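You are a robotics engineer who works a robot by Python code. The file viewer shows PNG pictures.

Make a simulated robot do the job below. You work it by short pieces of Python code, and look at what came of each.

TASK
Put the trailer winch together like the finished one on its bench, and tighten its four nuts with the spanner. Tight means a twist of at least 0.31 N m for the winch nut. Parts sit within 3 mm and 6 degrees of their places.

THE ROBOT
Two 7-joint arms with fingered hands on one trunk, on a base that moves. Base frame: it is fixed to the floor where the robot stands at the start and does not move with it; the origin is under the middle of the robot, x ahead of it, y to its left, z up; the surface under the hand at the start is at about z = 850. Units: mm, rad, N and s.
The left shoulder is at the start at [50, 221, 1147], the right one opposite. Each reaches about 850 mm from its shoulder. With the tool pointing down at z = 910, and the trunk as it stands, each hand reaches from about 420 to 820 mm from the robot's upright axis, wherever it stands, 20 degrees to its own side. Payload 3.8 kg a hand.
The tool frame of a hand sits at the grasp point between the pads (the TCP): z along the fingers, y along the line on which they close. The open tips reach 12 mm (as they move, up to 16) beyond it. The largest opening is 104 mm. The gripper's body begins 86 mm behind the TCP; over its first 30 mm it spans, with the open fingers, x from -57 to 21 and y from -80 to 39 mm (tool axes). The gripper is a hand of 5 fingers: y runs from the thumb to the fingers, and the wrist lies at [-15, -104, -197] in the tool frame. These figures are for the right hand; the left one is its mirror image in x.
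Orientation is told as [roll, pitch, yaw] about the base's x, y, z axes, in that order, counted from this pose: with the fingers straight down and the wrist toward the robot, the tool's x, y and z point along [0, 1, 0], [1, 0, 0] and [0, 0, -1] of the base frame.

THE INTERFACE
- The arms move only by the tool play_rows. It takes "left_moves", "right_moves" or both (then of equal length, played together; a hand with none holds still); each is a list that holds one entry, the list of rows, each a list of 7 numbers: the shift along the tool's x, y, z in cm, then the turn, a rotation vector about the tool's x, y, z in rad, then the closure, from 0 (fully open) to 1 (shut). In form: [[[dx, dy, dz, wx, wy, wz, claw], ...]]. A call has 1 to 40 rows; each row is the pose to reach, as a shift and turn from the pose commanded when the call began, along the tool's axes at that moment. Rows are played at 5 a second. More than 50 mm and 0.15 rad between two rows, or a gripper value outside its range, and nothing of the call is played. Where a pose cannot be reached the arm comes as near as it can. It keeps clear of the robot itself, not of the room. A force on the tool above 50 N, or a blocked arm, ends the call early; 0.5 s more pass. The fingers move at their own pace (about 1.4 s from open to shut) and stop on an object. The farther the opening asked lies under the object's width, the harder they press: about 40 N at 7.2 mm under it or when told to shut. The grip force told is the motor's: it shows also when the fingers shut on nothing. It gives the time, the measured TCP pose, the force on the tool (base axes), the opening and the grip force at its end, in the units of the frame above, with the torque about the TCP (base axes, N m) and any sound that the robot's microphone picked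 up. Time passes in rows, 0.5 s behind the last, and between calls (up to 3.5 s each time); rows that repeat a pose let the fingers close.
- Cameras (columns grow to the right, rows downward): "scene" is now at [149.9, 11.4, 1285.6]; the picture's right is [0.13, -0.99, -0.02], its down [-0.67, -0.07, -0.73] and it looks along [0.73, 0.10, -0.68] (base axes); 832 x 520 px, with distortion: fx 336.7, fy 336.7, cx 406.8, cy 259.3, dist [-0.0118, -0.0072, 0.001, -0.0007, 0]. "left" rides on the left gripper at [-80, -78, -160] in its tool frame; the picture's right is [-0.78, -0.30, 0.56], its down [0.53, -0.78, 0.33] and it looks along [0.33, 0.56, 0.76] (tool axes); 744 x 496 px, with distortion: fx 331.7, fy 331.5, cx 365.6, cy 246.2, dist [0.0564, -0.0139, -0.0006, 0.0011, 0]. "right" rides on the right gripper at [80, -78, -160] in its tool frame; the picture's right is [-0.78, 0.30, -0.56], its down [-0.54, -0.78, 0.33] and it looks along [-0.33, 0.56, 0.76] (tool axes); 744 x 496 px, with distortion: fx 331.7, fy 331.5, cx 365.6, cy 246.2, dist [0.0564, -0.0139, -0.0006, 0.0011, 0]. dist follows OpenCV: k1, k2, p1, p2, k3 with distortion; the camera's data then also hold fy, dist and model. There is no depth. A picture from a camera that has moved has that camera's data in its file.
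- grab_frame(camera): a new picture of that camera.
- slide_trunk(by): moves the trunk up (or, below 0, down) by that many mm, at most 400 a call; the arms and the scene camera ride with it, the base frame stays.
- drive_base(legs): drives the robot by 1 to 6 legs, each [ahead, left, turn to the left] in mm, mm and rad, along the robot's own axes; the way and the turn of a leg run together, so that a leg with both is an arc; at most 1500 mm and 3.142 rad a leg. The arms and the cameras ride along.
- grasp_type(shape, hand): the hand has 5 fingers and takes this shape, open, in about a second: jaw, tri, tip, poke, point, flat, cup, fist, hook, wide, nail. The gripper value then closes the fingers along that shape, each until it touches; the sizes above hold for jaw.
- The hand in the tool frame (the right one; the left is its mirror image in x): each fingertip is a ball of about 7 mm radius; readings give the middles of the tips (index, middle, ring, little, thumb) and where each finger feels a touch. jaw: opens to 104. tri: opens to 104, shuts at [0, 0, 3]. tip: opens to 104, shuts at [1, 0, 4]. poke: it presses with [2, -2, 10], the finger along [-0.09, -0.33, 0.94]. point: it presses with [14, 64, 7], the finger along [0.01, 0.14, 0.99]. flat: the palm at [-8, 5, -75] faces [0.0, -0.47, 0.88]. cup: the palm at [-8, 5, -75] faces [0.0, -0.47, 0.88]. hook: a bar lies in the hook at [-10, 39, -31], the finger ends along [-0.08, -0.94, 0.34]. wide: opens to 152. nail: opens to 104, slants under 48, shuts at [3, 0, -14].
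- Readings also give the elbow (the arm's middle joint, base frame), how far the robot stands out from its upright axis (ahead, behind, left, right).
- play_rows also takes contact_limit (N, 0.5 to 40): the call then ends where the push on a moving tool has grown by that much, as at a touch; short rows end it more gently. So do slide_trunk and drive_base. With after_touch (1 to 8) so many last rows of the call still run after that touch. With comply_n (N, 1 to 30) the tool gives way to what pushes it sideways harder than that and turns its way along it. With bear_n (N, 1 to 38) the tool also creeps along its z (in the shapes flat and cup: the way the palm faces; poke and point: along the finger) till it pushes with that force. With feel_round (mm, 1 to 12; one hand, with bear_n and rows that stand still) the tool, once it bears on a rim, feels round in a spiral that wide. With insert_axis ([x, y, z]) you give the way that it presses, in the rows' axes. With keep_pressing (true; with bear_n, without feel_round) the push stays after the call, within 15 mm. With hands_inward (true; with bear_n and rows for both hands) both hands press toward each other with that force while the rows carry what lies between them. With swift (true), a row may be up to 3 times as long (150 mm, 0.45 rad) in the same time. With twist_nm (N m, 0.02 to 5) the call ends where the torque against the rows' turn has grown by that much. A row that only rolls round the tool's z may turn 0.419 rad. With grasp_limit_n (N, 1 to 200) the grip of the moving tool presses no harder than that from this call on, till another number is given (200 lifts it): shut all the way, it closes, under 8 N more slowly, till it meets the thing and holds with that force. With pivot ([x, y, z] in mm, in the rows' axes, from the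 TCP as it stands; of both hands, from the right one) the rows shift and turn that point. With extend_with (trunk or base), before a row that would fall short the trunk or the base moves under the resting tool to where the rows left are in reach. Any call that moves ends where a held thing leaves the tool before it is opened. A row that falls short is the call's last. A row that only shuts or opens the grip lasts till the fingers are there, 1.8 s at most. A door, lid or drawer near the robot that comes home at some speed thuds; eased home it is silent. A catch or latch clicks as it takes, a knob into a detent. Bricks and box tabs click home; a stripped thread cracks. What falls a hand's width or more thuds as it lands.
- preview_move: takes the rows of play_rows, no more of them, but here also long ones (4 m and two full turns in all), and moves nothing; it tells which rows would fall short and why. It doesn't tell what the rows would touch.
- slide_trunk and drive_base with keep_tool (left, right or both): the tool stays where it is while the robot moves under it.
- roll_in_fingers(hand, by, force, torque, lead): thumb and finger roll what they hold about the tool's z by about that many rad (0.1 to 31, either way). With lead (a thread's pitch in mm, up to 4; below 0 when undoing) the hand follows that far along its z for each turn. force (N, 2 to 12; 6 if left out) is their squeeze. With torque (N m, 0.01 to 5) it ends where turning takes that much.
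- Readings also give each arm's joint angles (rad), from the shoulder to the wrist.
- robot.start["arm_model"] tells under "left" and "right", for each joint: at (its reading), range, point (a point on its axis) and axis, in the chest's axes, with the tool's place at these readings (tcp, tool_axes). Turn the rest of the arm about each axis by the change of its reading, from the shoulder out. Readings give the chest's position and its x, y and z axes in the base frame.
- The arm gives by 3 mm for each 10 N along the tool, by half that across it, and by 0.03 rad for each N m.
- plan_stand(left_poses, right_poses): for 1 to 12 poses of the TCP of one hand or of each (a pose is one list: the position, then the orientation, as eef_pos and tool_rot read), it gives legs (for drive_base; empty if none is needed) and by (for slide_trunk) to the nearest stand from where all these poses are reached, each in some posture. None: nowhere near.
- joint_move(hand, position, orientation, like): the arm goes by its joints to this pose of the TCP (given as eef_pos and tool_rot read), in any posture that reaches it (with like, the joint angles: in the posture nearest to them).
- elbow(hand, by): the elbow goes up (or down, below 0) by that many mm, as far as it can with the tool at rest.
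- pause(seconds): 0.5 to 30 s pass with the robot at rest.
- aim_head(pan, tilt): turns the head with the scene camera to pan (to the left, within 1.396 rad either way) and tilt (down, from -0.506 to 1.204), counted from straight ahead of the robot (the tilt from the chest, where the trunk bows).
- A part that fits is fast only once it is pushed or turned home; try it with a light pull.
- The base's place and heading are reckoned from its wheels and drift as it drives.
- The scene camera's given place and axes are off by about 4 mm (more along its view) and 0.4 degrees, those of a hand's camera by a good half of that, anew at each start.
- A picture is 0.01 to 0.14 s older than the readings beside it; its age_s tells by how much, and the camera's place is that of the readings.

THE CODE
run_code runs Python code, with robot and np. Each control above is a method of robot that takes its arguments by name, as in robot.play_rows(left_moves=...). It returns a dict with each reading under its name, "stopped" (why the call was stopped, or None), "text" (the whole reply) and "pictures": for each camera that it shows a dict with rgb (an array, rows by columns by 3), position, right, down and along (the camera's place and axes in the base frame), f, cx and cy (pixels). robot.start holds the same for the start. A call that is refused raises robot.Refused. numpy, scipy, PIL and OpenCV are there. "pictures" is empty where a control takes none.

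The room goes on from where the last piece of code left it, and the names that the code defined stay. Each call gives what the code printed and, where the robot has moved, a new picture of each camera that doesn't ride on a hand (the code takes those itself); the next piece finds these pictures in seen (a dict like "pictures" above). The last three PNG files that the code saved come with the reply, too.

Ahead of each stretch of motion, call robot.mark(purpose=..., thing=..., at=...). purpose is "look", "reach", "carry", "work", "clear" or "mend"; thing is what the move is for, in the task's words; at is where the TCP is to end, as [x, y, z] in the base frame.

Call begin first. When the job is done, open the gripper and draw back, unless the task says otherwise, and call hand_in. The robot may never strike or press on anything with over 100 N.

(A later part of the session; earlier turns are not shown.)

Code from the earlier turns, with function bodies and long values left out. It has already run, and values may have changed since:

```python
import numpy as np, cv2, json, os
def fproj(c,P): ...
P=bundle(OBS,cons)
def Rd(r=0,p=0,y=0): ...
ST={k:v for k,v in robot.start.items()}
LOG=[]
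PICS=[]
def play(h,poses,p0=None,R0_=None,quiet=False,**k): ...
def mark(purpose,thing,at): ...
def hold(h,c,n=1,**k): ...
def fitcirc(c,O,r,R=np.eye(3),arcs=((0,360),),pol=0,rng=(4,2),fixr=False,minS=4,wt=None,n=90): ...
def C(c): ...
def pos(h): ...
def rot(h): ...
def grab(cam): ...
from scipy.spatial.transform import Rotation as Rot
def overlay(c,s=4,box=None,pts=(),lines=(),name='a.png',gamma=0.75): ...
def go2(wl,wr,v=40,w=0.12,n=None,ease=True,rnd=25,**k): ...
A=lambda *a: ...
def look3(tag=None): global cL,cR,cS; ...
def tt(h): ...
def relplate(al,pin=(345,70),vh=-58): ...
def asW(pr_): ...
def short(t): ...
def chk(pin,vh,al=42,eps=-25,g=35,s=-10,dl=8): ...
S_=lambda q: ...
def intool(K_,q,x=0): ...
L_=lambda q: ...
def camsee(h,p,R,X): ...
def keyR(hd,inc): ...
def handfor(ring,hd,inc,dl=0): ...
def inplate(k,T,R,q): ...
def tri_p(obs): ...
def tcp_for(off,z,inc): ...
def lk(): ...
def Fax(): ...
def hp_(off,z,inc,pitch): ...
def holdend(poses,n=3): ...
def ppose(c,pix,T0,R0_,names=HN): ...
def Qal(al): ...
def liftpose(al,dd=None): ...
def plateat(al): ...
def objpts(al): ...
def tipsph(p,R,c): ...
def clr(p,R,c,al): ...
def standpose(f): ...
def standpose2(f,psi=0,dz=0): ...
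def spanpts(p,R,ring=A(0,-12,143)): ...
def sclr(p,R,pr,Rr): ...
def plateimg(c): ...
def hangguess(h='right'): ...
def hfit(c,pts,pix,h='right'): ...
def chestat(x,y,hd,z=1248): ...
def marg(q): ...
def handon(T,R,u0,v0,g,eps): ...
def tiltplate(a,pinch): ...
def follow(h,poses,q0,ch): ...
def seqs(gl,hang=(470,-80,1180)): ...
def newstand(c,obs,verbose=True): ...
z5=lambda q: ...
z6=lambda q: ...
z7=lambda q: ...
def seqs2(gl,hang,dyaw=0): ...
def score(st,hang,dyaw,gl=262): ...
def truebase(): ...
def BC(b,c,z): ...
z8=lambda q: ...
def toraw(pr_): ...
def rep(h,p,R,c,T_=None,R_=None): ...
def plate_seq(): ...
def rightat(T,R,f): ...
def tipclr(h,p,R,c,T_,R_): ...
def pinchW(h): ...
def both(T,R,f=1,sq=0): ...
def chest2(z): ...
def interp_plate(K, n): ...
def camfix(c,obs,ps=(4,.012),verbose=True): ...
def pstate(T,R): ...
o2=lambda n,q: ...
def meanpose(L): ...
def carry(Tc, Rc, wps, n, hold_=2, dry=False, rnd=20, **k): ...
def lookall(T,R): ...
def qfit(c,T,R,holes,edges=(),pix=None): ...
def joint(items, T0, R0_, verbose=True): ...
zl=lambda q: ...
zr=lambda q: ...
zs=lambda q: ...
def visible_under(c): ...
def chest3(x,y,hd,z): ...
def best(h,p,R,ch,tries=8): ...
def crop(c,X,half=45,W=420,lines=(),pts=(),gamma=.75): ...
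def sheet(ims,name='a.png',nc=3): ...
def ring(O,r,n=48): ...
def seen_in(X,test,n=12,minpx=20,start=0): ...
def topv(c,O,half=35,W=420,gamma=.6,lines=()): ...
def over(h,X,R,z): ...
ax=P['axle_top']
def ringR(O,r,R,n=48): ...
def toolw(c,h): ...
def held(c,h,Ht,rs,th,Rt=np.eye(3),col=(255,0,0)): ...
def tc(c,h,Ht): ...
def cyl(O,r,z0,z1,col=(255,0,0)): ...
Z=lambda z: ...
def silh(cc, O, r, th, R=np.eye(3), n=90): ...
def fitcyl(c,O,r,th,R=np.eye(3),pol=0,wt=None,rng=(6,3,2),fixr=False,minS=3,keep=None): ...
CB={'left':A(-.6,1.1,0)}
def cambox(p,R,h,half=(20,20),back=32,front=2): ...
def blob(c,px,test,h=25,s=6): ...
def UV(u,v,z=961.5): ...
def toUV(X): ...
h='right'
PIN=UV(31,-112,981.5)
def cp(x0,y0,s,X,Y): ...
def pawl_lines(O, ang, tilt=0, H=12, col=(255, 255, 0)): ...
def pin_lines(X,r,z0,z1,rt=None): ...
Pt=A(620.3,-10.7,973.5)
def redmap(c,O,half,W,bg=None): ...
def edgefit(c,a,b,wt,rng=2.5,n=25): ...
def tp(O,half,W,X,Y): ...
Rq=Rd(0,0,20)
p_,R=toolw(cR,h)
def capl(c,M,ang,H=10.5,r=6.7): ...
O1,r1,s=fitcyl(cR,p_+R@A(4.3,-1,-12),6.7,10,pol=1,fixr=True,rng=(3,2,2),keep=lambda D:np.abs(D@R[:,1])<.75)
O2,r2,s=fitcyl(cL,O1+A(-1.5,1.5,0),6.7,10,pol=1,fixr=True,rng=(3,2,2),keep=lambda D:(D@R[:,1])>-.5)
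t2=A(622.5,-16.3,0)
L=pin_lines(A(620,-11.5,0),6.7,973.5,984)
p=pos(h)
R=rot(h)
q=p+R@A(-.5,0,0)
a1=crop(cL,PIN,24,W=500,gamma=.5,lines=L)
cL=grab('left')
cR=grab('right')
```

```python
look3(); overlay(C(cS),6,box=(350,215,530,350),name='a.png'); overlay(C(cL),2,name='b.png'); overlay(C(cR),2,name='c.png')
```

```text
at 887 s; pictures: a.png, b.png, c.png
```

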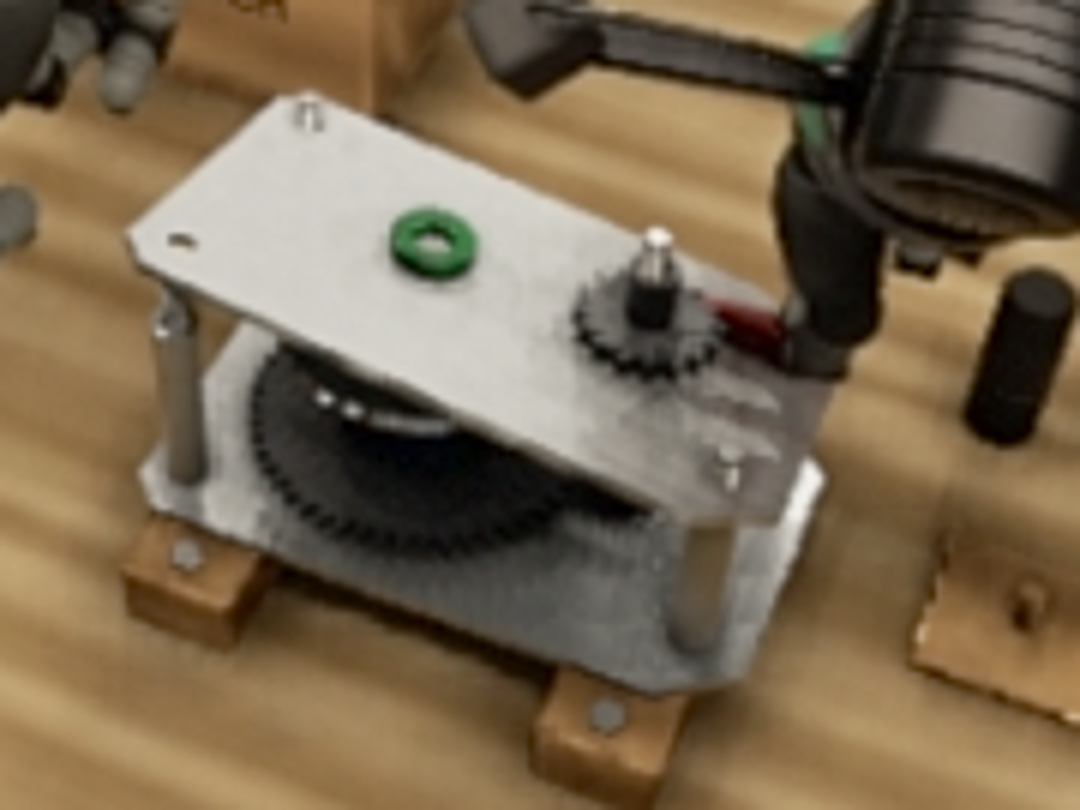

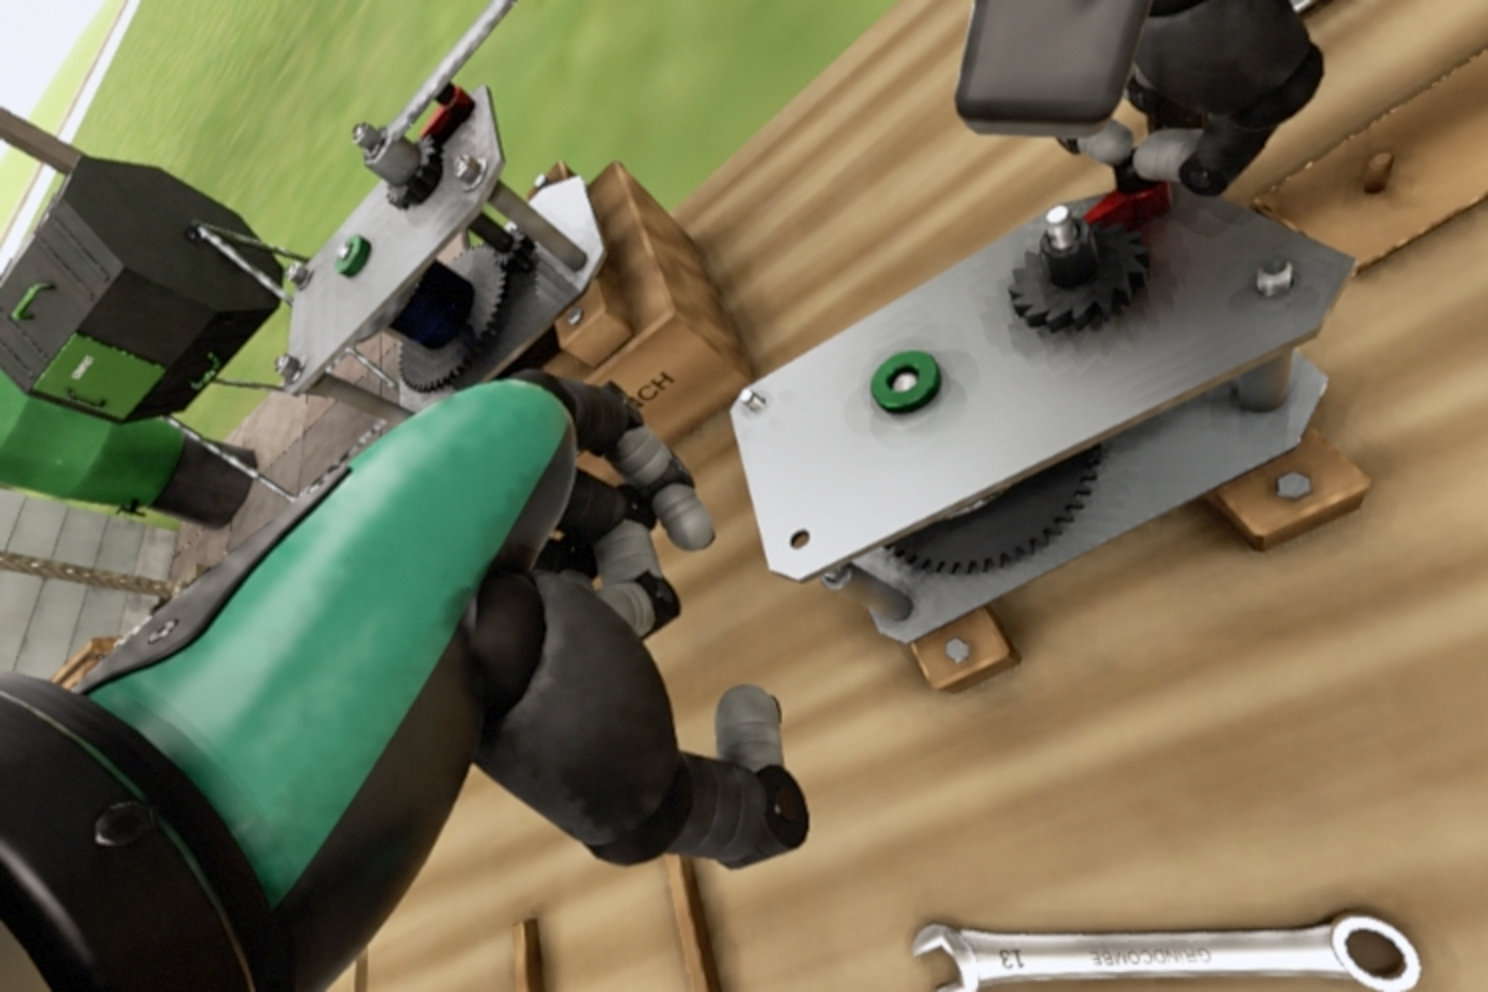

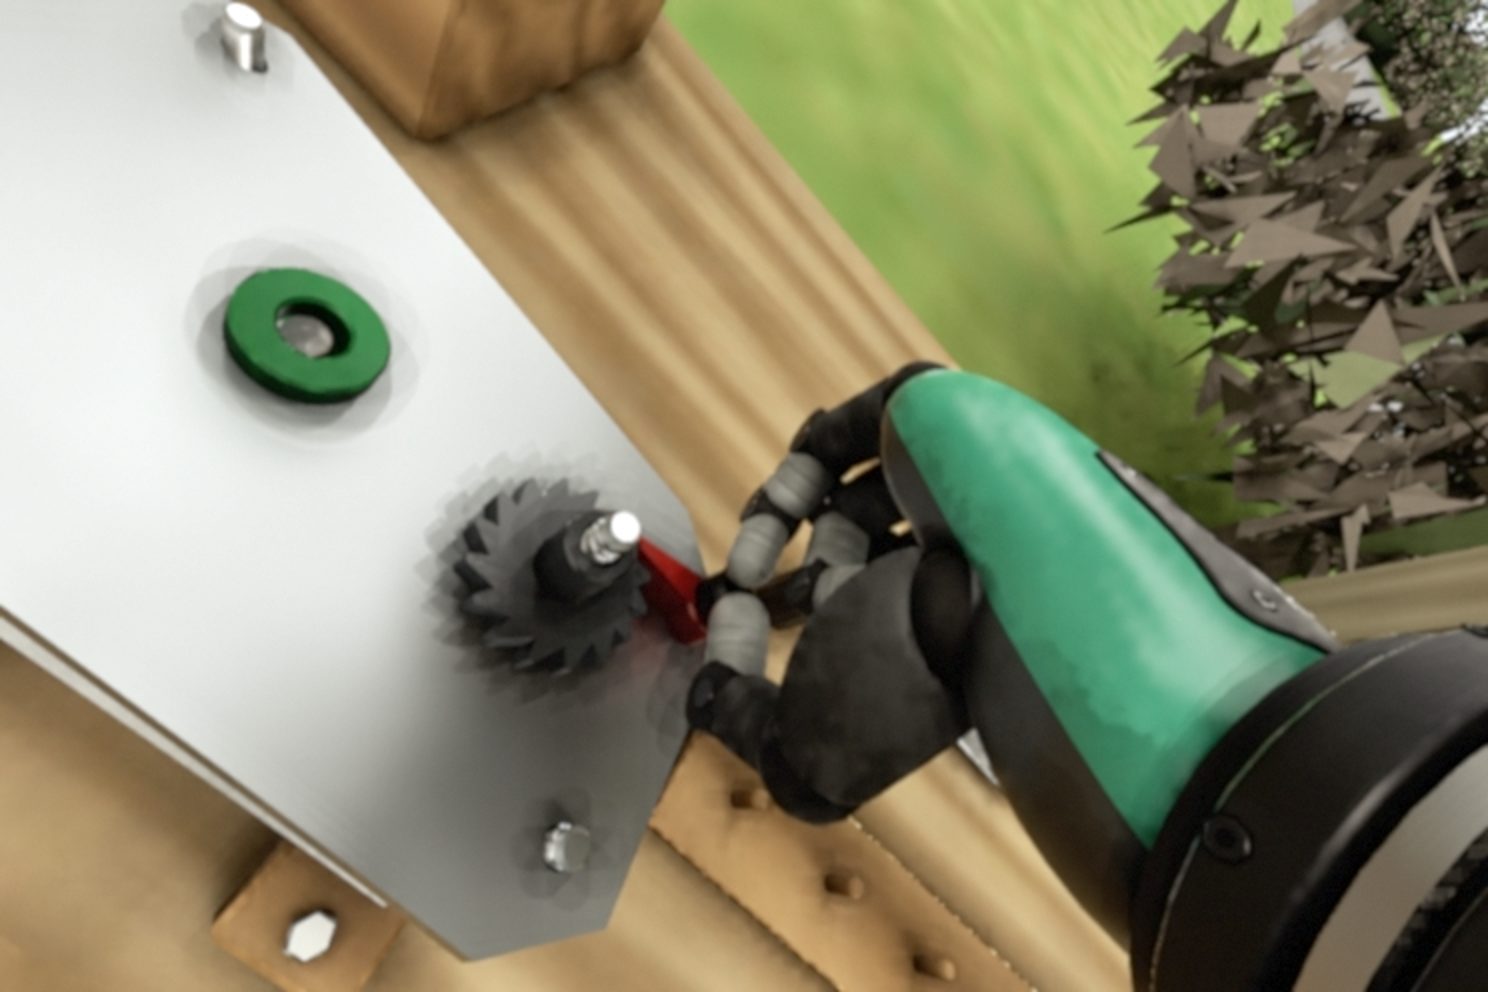

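```python
p=pos(h); R=rot(h); mark('mend','top plate',p+A(0,0,30))
r=play(h,[(p+A(-.03*dz,0,dz),R,.97) for dz in (1.5,3,4.5,6,7.5,9,10.5,12,13.5,15,16.5,18,19.5,21,23,26,30,34)]); print(pos(h))
look3(); overlay(C(cS),6,box=(350,215,530,350),name='a.png'); overlay(C(cL),3,box=(340,40,700,360),name='b.png')
```

```text
right t 888.9 pos [637.3, -3.1, 960.0] rot [ 0.  -0.2 21. ] F [-0.6, 0.7, 0.9] T [-0.02, 0.02, -0.01] w 2.7 g 0.1 stopped stopped in row 8 (right hand): the held thing left the tool; the commanded pose is now the measured one
   | right_touch: [[5.4, 2.7, -6.9], -, -, -, -]
   | right joints allow a turn about the tool's z of: [1.92, -2.269]
   | stopped in row 8 (right hand): the held thing left the tool; the commanded pose is now the measured one
[621.42 -14.6  960.  ]
at 889 s; pictures: scene, a.png, b.png
```

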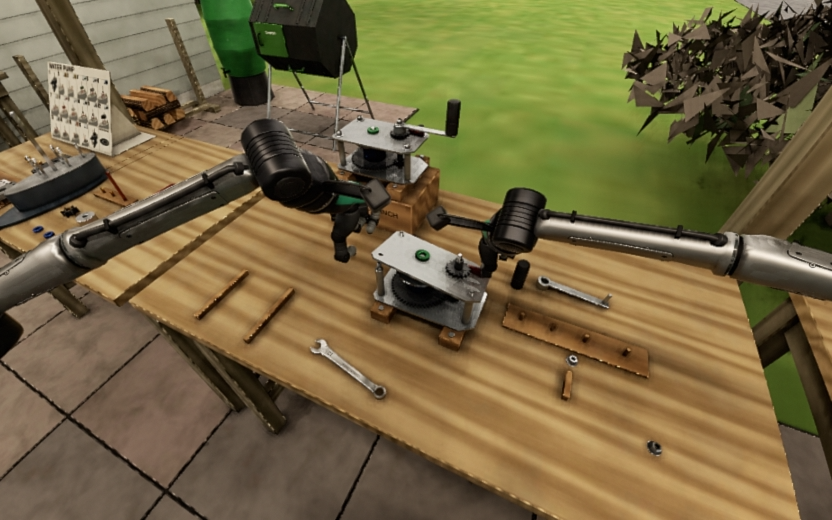

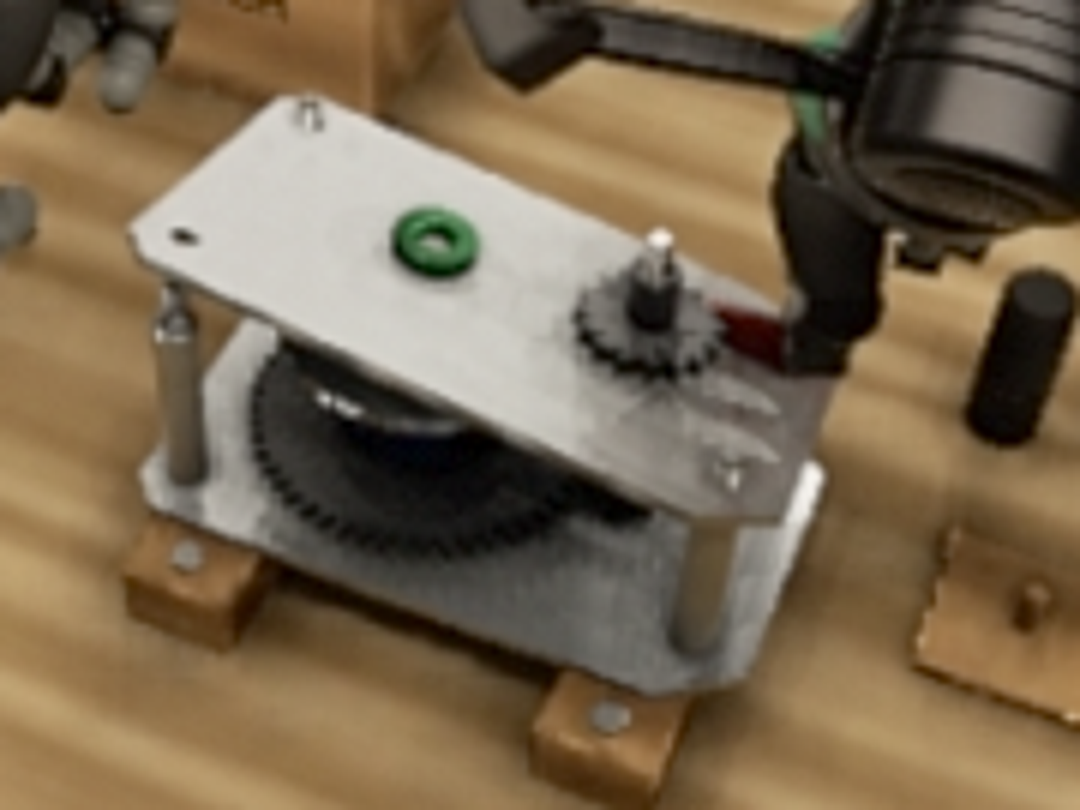

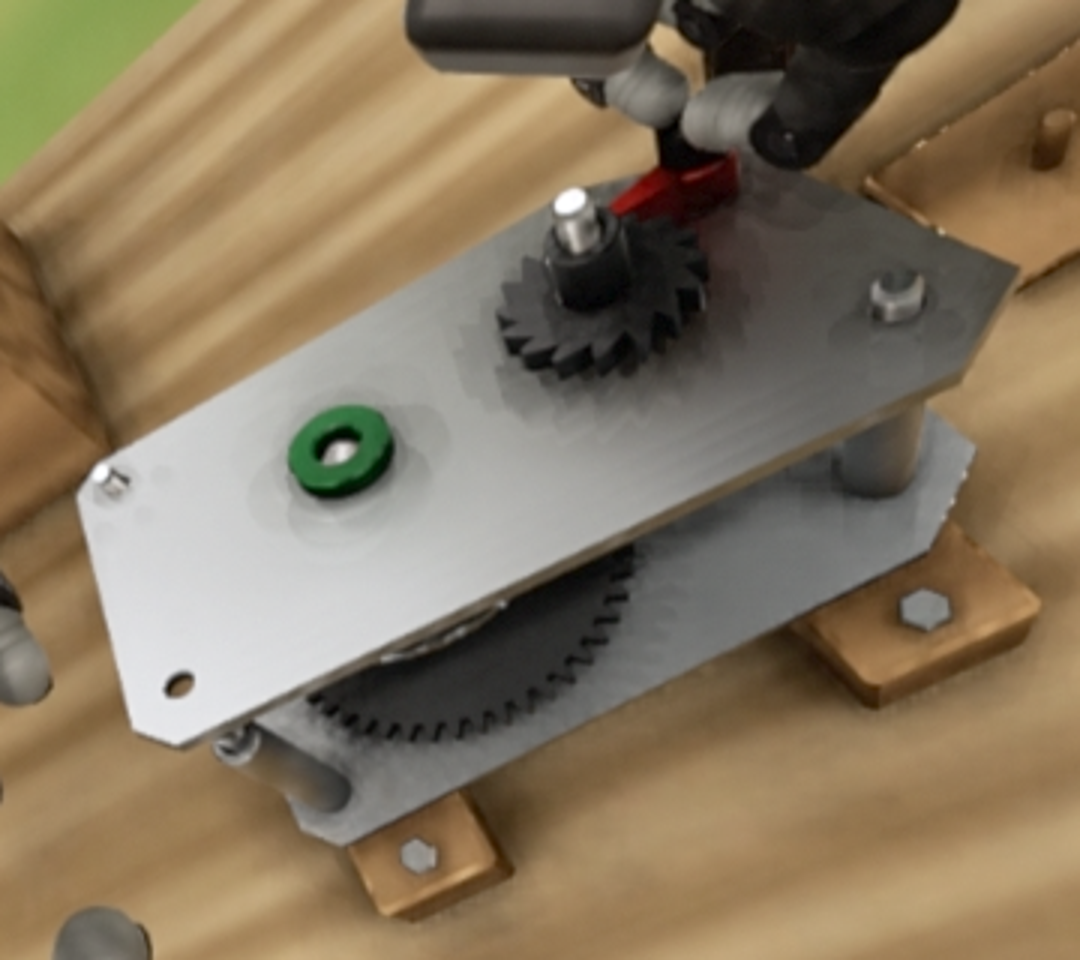

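```python
p=pos(h); R=rot(h)
r=play(h,[(p+A(-.05*dz,0,dz),R,.97) for dz in (1.5,3,4.5,6,7.5,9,10.5,12,13.5,15,17,19,22,26,31)]); print(pos(h))
look3(); overlay(C(cS),6,box=(350,215,530,350),name='a.png'); overlay(C(cL),3,box=(340,40,700,360),name='b.png')
```

```text
right t 892.4 pos [636.9, -2.5, 989.8] rot [-0.1 -0.1 21. ] F [-0.2, 0.1, -0.7] T [0.01, 0.01, 0.03] w 3.0 g 0.0 stopped None
   | right joints allow a turn about the tool's z of: [2.094, -2.443]
[621.03 -14.   989.8 ]
at 892 s; pictures: scene, a.png, b.png
```

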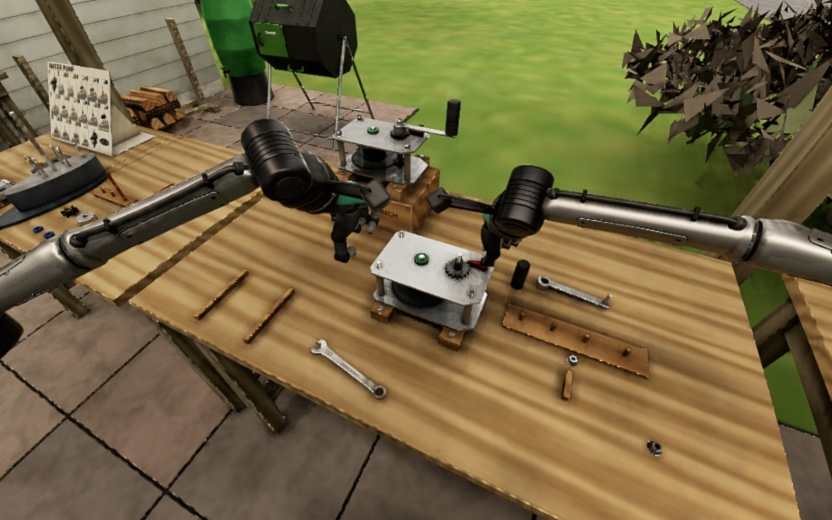

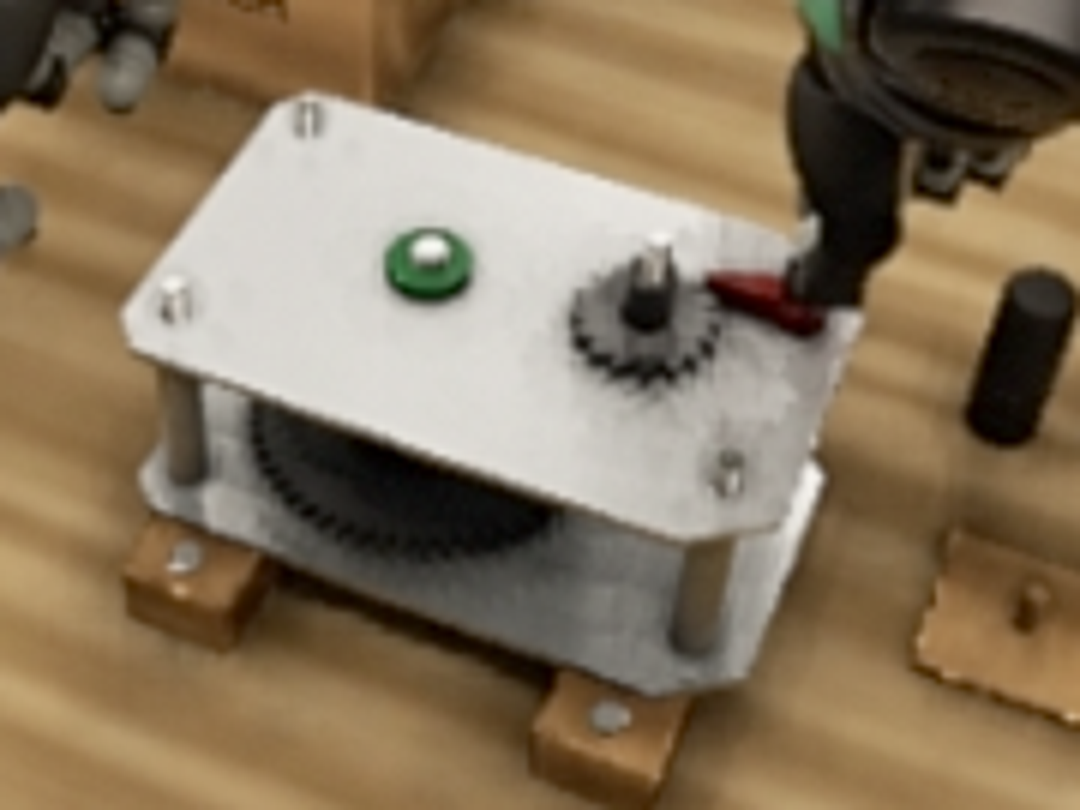

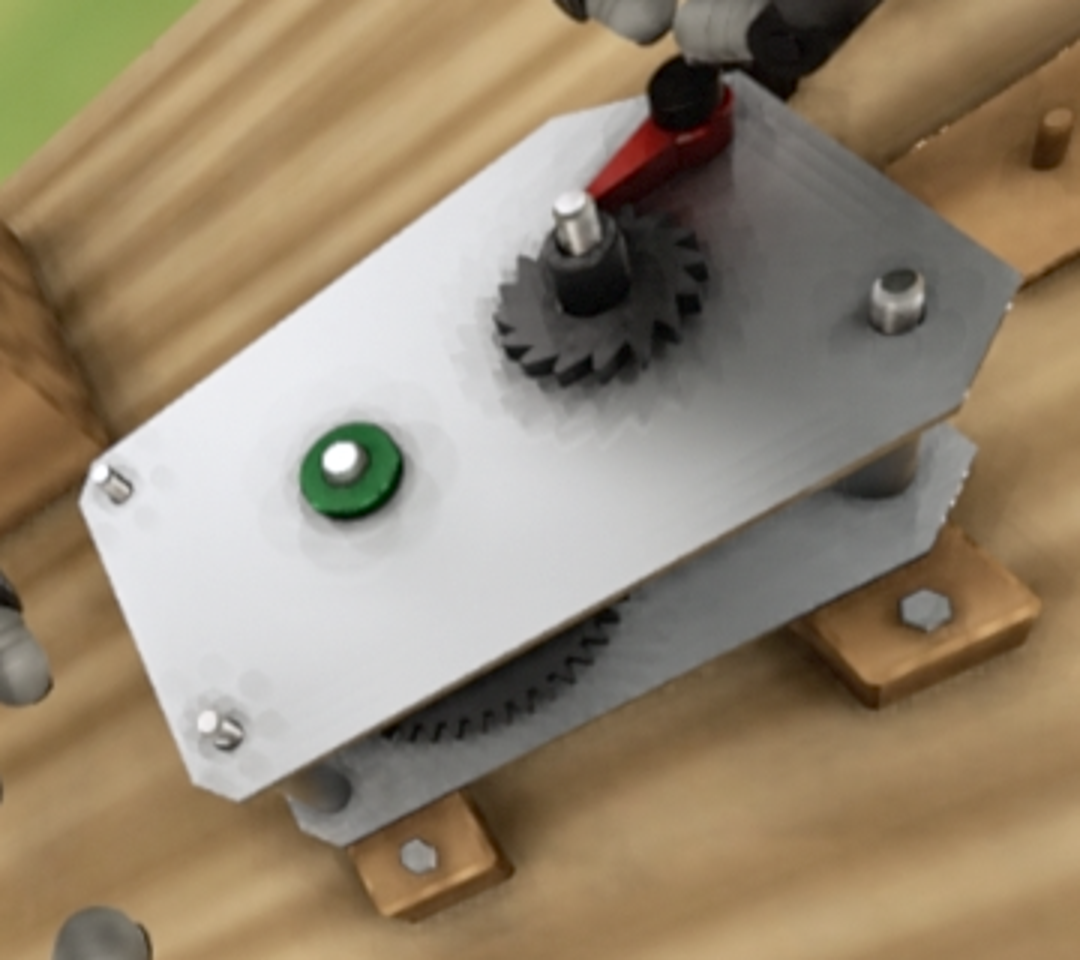

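```python
sheet([crop(k,PIN-A(0,0,3),22,W=480,gamma=.45) for k in (PICS[493],PICS[497],cL)]+[topv(cR,A(605,10,973.5),35,W=480,lines=pawl_lines(Pt,106)[::2]),topv(cL,A(605,10,973.5),35,W=480,lines=pawl_lines(Pt,106)[::2]),crop(cR,PIN,24,W=480,gamma=.45)])
sheet([crop(k,X,20,W=360,gamma=.6) for X in (P['BL_top'],P['FL_top'],P['FR_top'],ax) for k in (PICS[477],cL)],'b.png',4)
```

```text
at 892 s; pictures: a.png, b.png
```

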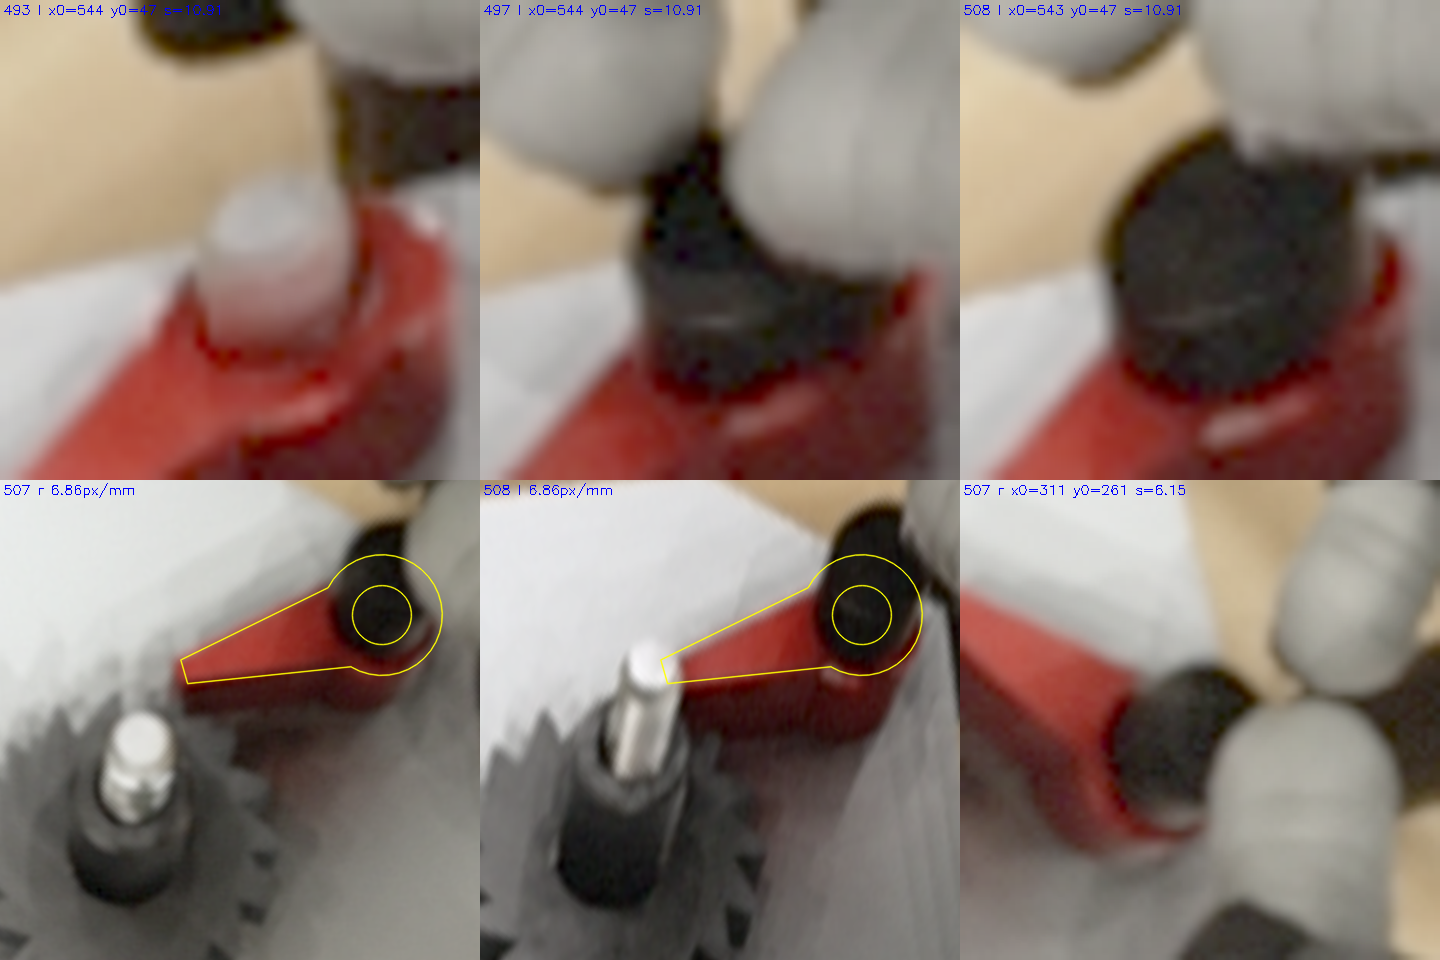

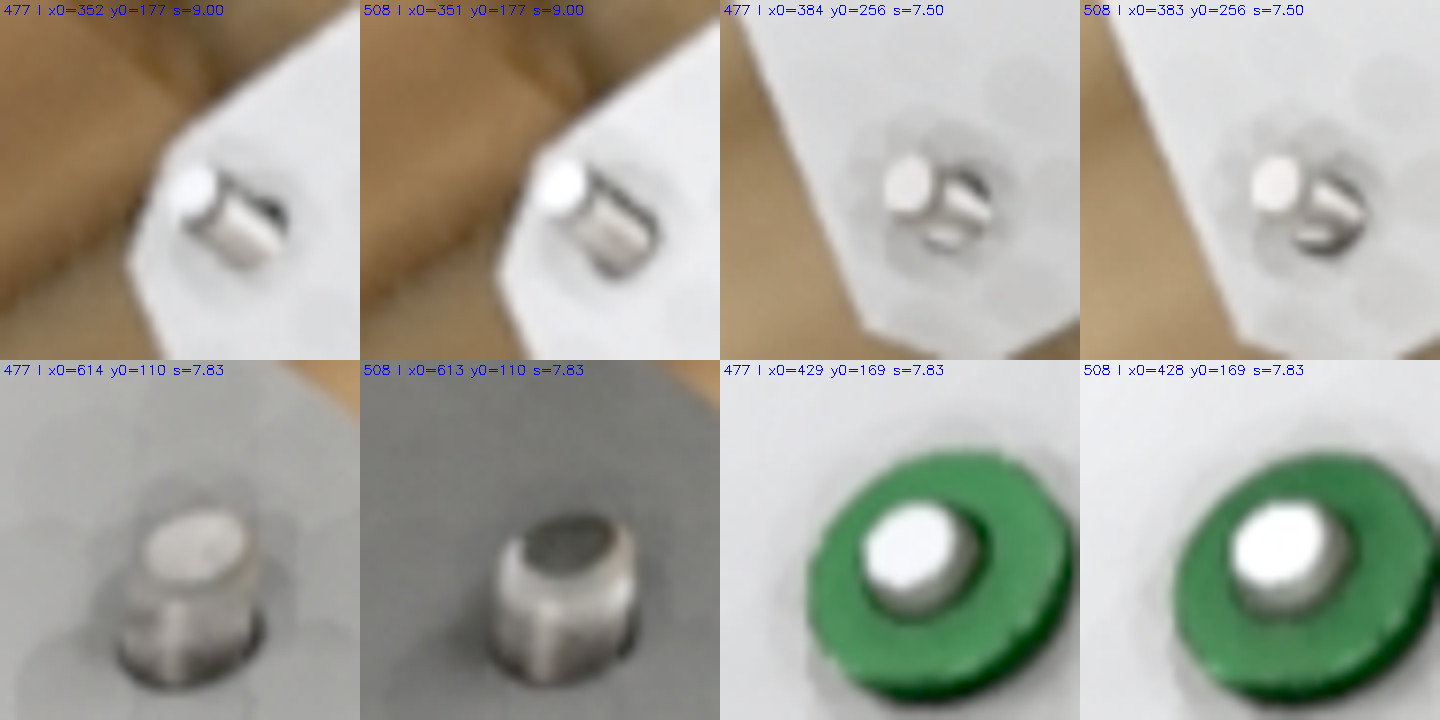

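```python
for l in LOG:
    for x in l.get('text','').split('\n'):
        if 'heard' in x: print(l.get('time'),x)
# crank pictures
Xh=P['crankhub']; Xp=P['crankpin']
LL=[]
for i,c in enumerate(PICS):
    cc=C(c); X=(Xh+Xp)/2; px=fproj(cc,X)[0]; d=np.linalg.norm(cc['position']-X)
    if (X-cc['position'])@cc['along']>.5*d and 20<px[0]<c['rgb'].shape[1]-20 and 20<px[1]<c['rgb'].shape[0]-20: LL.append((round(d),i))
print(sorted(LL)[:14])
sheet([crop(PICS[i],(Xh+Xp)/2,90,W=480) for d,i in sorted(LL)[:18:3]])
```

```text
887.0 heard: snap
[(258, 20), (258, 428), (260, 431), (272, 73), (290, 68), (295, 74), (303, 72), (310, 69), (322, 67), (325, 58), (328, 62), (334, 63), (338, 48), (339, 47)]
at 892 s; pictures: a.png
```

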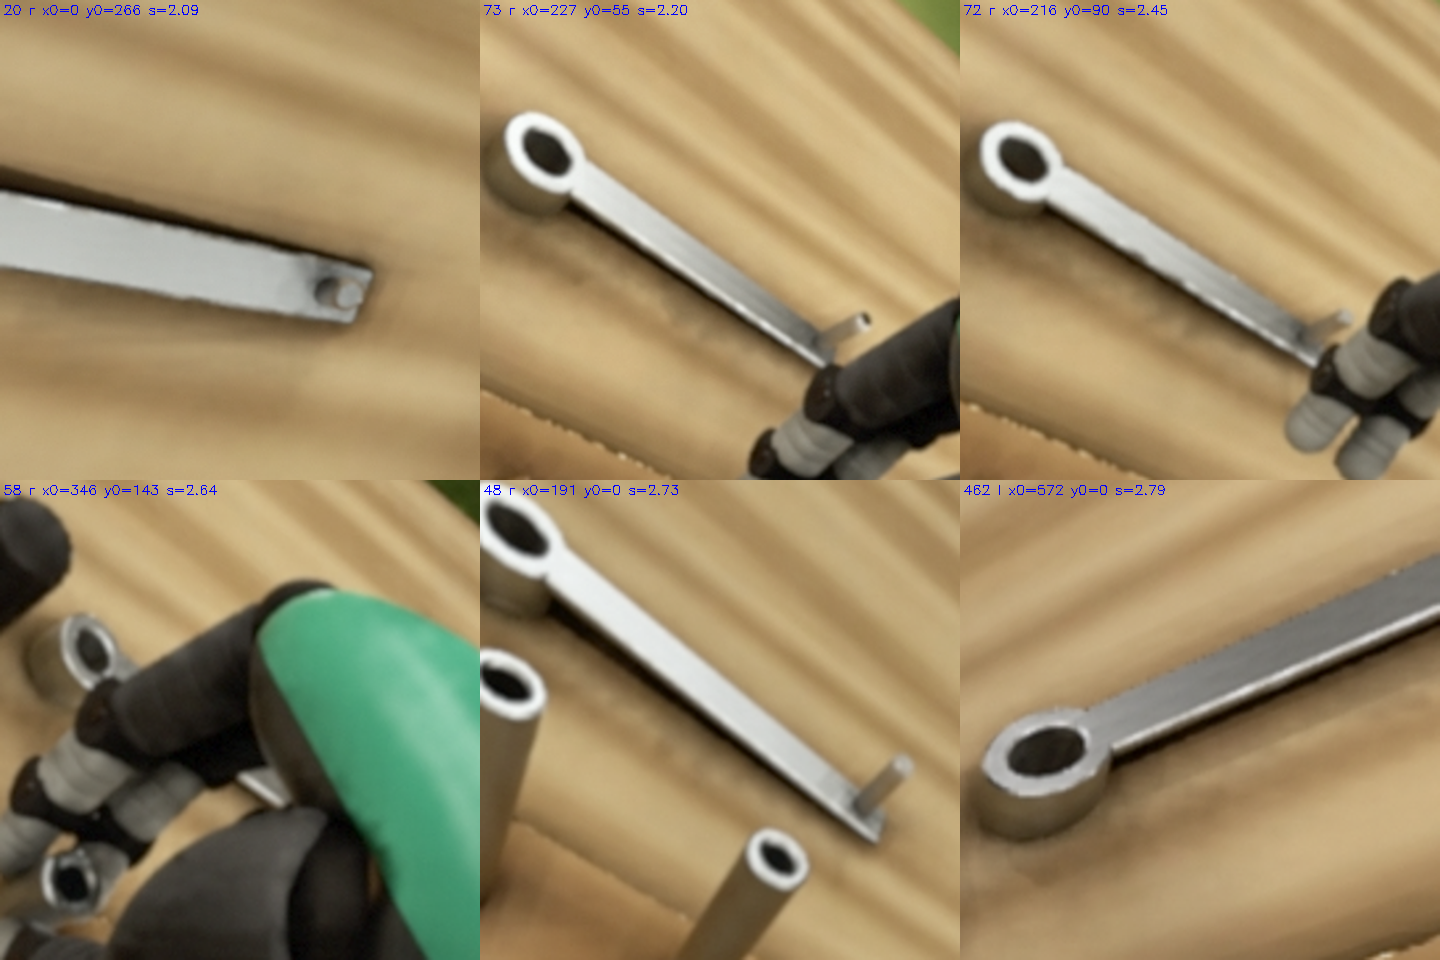

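```python
print(fitcirc(cL,A(357,45,857),7,pol=1,rng=(6,2)),fitcirc(cS,A(357,45,857),7,pol=1,rng=(4,2)))
NUT=[A(596.6,-211,857),A(515.4,-357,857),A(430,-469,857)]
ims=[topv(cL,A(372,118,856),100,W=480),topv(cS,A(372,118,856),100,W=480)]
for X in NUT:
    LL=[]
    for i,c in enumerate(PICS):
        cc=C(c); px=fproj(cc,X)[0]; v=X-cc['position']; d=np.linalg.norm(v)
        if v@cc['along']>.5*d and 20<px[0]<c['rgb'].shape[1]-20 and 20<px[1]<c['rgb'].shape[0]-20:
            pa=c['rgb'][int(px[1])-12:int(px[1])+12,int(px[0])-12:int(px[0])+12].astype(int); g=((np.abs(pa[...,0]-pa[...,2])<20)&(pa.mean(-1)>110)).mean(); w=((pa[...,0]-pa[...,2])>45).mean()
            if g>.03 and w>.25: LL.append((round(d),i))
    print(sorted(LL)[:8]); ims+=[topv(PICS[i],X,22,W=480) for d,i in sorted(LL)[:1]]
sheet(ims)
def tiltR(yaw,t,axis_deg=97.2):
    a=np.radians(axis_deg); return Rot.from_rotvec(np.radians(t)*A(np.cos(a),np.sin(a),0)).as_matrix()@Rd(0,0,yaw)
# t>0: top of the hand leans to +u (away from the robot)
tb=truebase()
for nm,hh_,X,R_ in [('ring -11','left',A(357,45,843),Rd(0,0,-11)),('ring 20','left',A(357,45,843),Rd(0,0,20)),('start -83','left',UV(-237,2,843),Rd(0,0,-83)),('mid -83','left',UV(-150,2,843),tiltR(-83,-15)),('end -83','left',UV(-72,2,843),tiltR(-83,-35)),
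  ('start 97','left',UV(-237,2,843),Rd(0,0,97)),('end 97','left',UV(-68,2,843),tiltR(97,-25)),('R ring 130','right',A(357,45,843),Rd(0,0,130)),('R start','right',UV(-237,2,843),Rd(0,0,97)),('R end','right',UV(-72,2,843),tiltR(97,-35)),
  ('R nut4','right',UV(92,2,843),tiltR(97,15)),('R nut4 70','right',UV(100,2,843),tiltR(70,15)),('L nut4','left',UV(95,2,843),tiltR(-83,0)),('L nut4 -50','left',UV(105,2,843),tiltR(-50,0))]:
    s=''
    for b,z in(((tb[0],tb[1],tb[2]),1271),((tb[0],tb[1],tb[2]),1180),((40,0,5),1271),((90,20,7),1271),((90,20,7),1200)):
        q=best(hh_,X,R_,chest3(*b,z),4); s+='  %s'%('--  ' if q is None else '%.2f'%marg(q).min())
    print('%12s'%nm,s)
```

```text
(array([356.94,  44.36, 857.  ]), np.float64(8.241762505787003), (14, 7, 0.6)) (array([359.95,  48.13, 857.  ]), np.float64(10.668476338806926), (77, 58, 0.32))
[(354, 39), (362, 35), (363, 36), (364, 77), (366, 40), (380, 28), (398, 41), (400, 59)]
[(264, 33), (264, 45), (274, 31), (420, 77), (455, 191), (455, 195), (475, 428), (549, 75)]
[(292, 177), (683, 186), (683, 188), (683, 190), (696, 5), (696, 8), (710, 159), (726, 183)]
    ring -11   0.32  0.04  0.35  0.29  0.09
     ring 20   0.30  0.04  0.28  0.29  0.22
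   start -83   0.67  0.41  0.49  0.38  0.16
     mid -83   0.81  0.54  0.62  0.49  0.27
     end -83   0.92  0.63  0.72  0.59  0.36
    start 97   0.19  0.06  0.00  0.00  --  
      end 97   0.29  0.23  0.18  0.15  0.07
  R ring 130   0.84  0.59  0.84  0.62  0.42
     R start   0.57  0.45  0.62  0.43  0.22
       R end   0.60  0.53  0.45  0.44  0.41
      R nut4   --    --    --    --    --  
   R nut4 70   --    0.47  --    --    0.49
      L nut4   --    --    --    --    0.66
  L nut4 -50   --    0.16  --    0.61  0.77
at 892 s; pictures: a.png
```

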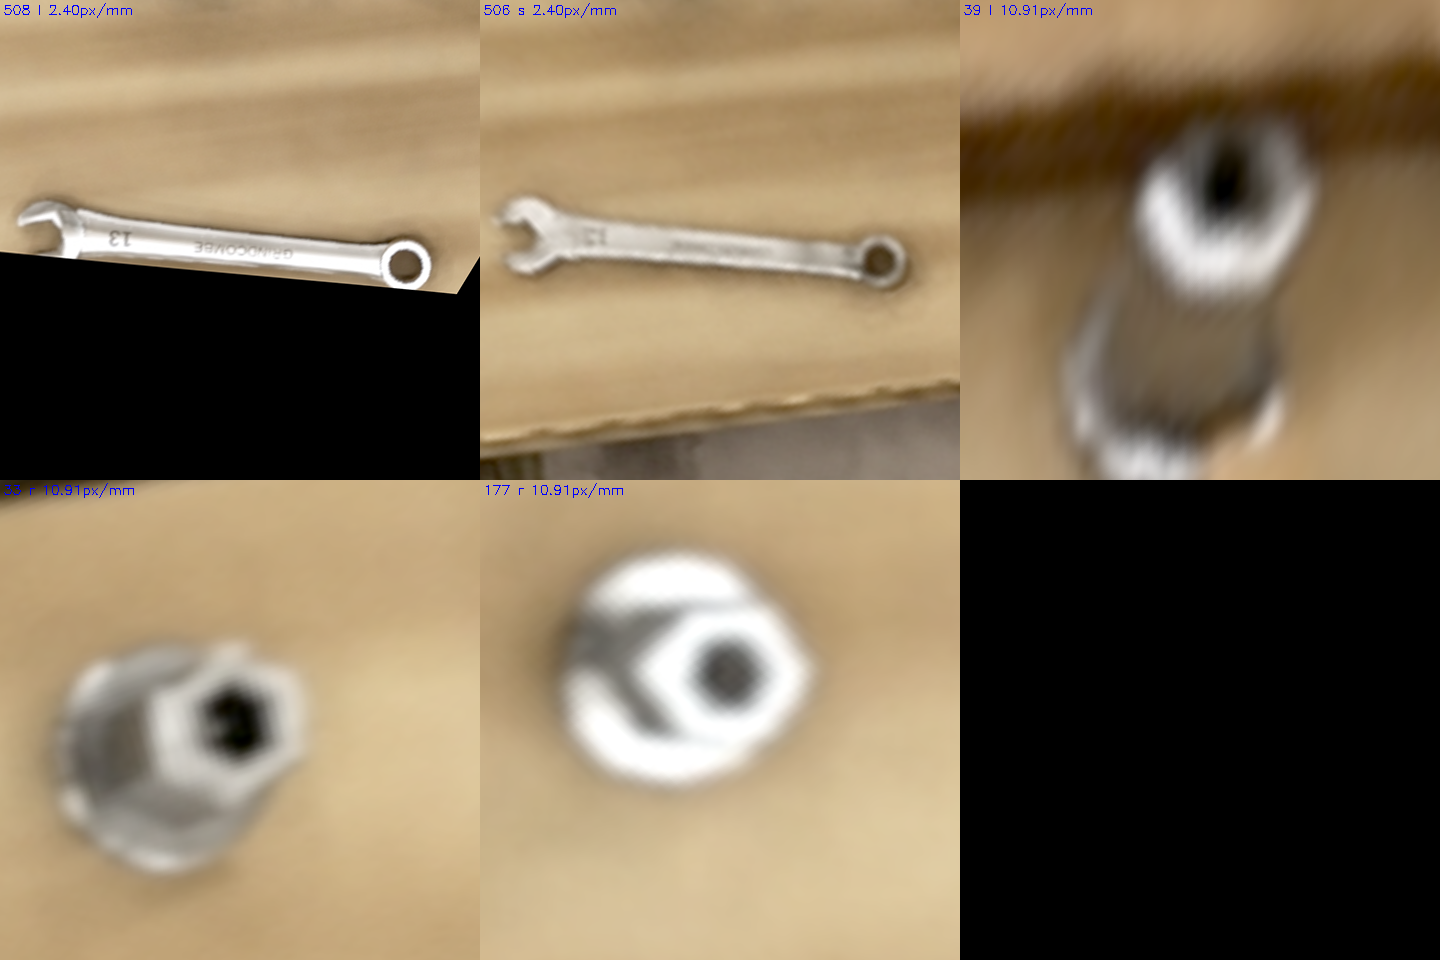

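```python
RING=A(361.6,49,857); Rs=Rd(0,0,-4.5); tl=A(RING[0],RING[1],0)-Rs@CB['left']; tl[2]=874
Rn=Rd(0,0,80); tr=over('right',NUT[0],Rn,878)
pl,pr=pos('left'),pos('right')
wl=[(A(400,85,1010),Rd(0,0,0),.68),(tl+A(0,0,45),Rs,.7),(tl,Rs,.7)]
wr=[(pr+A(0,-25,22),Rd(0,0,28),.9),(A(603,-170,985),Rd(0,0,65),.78),(tr+A(0,0,35),Rn,.76),(tr,Rn,.76)]
print(go2(wl,wr,v=35,dry=True)[:150])
mark('reach','spanner',A(tl[0],tl[1],843))
r=go2(wl,wr,v=35); look3()
h='left'; O,rr,s=fitcirc(cL,RING,7,pol=1,rng=(5,2)); print(O,rr,s,'tool',rot(h).T@(O-pos(h)))
sheet([topv(cL,RING,30,W=480,lines=[(ring(O,rr),(255,0,0)),(ring(O,10.5),(255,0,0))]),crop(cL,RING+A(0,0,10),45,W=480),topv(cR,NUT[0]+A(0,0,2),25,W=480)])
```

```text
every row is in reach
left fingertips at the last pose, as now bent (base frame): [[404.0, 55.0, 888.0], [373.0, 67.0, 921.0], [371.0, 83.0, 929.0], [
left t 895.3 pos [376.1, 58.4, 874.8] rot [-0.1 -0.2 -3.4] F [0.1, 0.3, 0.5] T [0.0, 0.0, -0.01] w 31.1 g 0.1 stopped None
   | left joints allow a turn about the tool's z of: [4.014, -1.222]
   | right joints allow a turn about the tool's z of: [0.0, -2.618]
right t 895.3 pos [618.4, -200.9, 878.6] rot [ 0.1  0.1 80.8] F [-0.3, 0.8, 0.0] T [0.0, 0.02, -0.01] w 24.6 g 0.0 stopped None
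   | left joints allow a turn about the tool's z of: [4.014, -1.222]
   | right joints allow a turn about the tool's z of: [0.0, -2.618]
[361.59  49.73 857.  ] 8.56976894757332 (73, 54, 0.26) tool [-0.83  0.48 17.8 ]
at 895 s; pictures: scene, a.png
```

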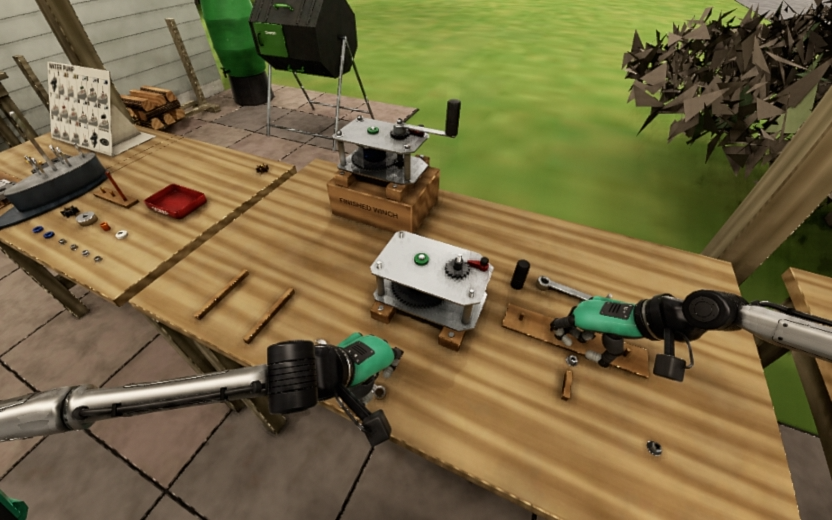

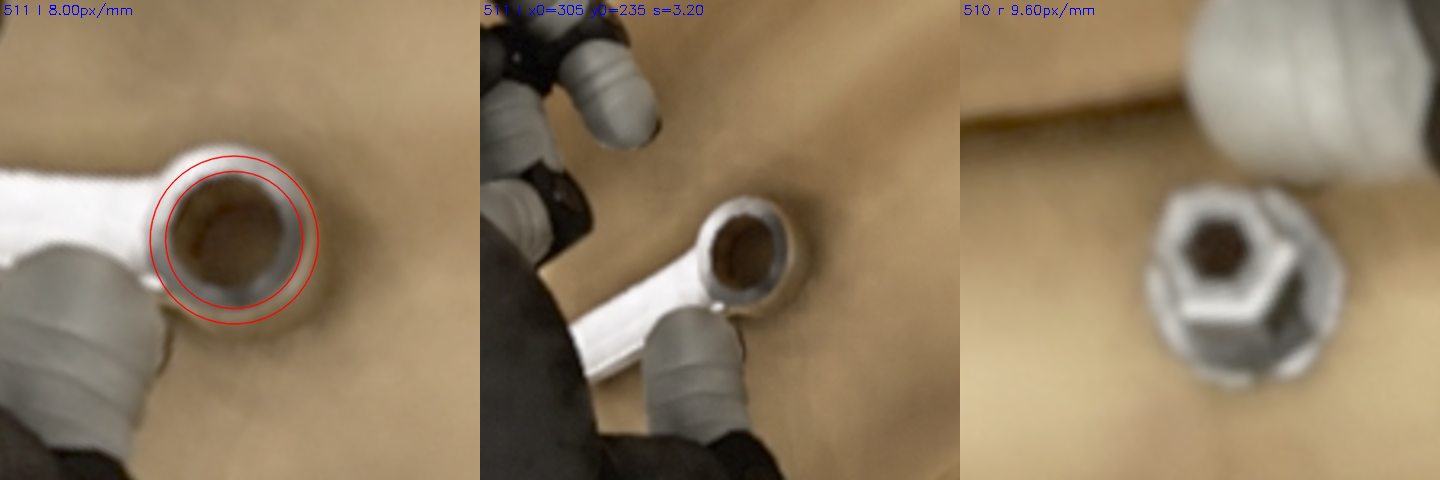

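```python
h='left'; p=A(362.2,50.3,0)-Rs@A(-1.2,.1,0)
r=play(h,[(A(p[0],p[1],z),Rs,.7) for z in (868,862,856,851,847,844.5,842.5,840.5)],contact_limit=3)
r=hold(h,1,6,grasp_limit_n=10,bear_n=2); print(ST[h+'_fingertips'],pos(h))
look3(); sheet([topv(cL,RING,30,W=480),crop(cL,RING,45,W=480),topv(cS,A(372,118,856),100,W=480)])
```

```text
left t 897.7 pos [377.9, 58.9, 841.8] rot [ 0.1 -0.2 -4. ] F [0.7, 0.3, 1.1] T [-0.01, -0.05, -0.01] w 31.4 g 0.0 stopped stopped in row 8 (left hand): the force on the tool changed by as much as was asked; the commanded pose now lies on the row's line, as far along as the tool got
   | left_touch: [[-5.6, 17.7, -7.1], -, -, -, -]
   | left joints allow a turn about the tool's z of: [3.84, -1.745]
   | stopped in row 8 (left hand): the force on the tool changed by as much as was asked; the commanded pose now lies on the row's line, as far along as the tool got
left t 900.7 pos [376.6, 57.6, 843.8] rot [ 0.1 -0.2 -4. ] F [0.0, 0.2, 0.0] T [-0.01, -0.01, 0.0] w 14.3 g 10.6 stopped None
   | left_mean force: [-0.4, 0.32, 2.09]
   | left_touch: [[-0.1, 9.5, -9.9], -, -, -, [-1.0, -9.6, -11.7]]
   | right_mean force: [-0.13, -0.11, -0.1]
   | left joints allow a turn about the tool's z of: [3.84, -1.745]
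[[-3.1, 14.1, -14.0], [9.0, -2.5, -58.1], [25.0, -4.9, -65.1], [36.9, -5.8, -69.8], [-2.7, -15.6, -14.7]] [361.61  49.81 843.8 ]
at 901 s; pictures: scene, a.png
```

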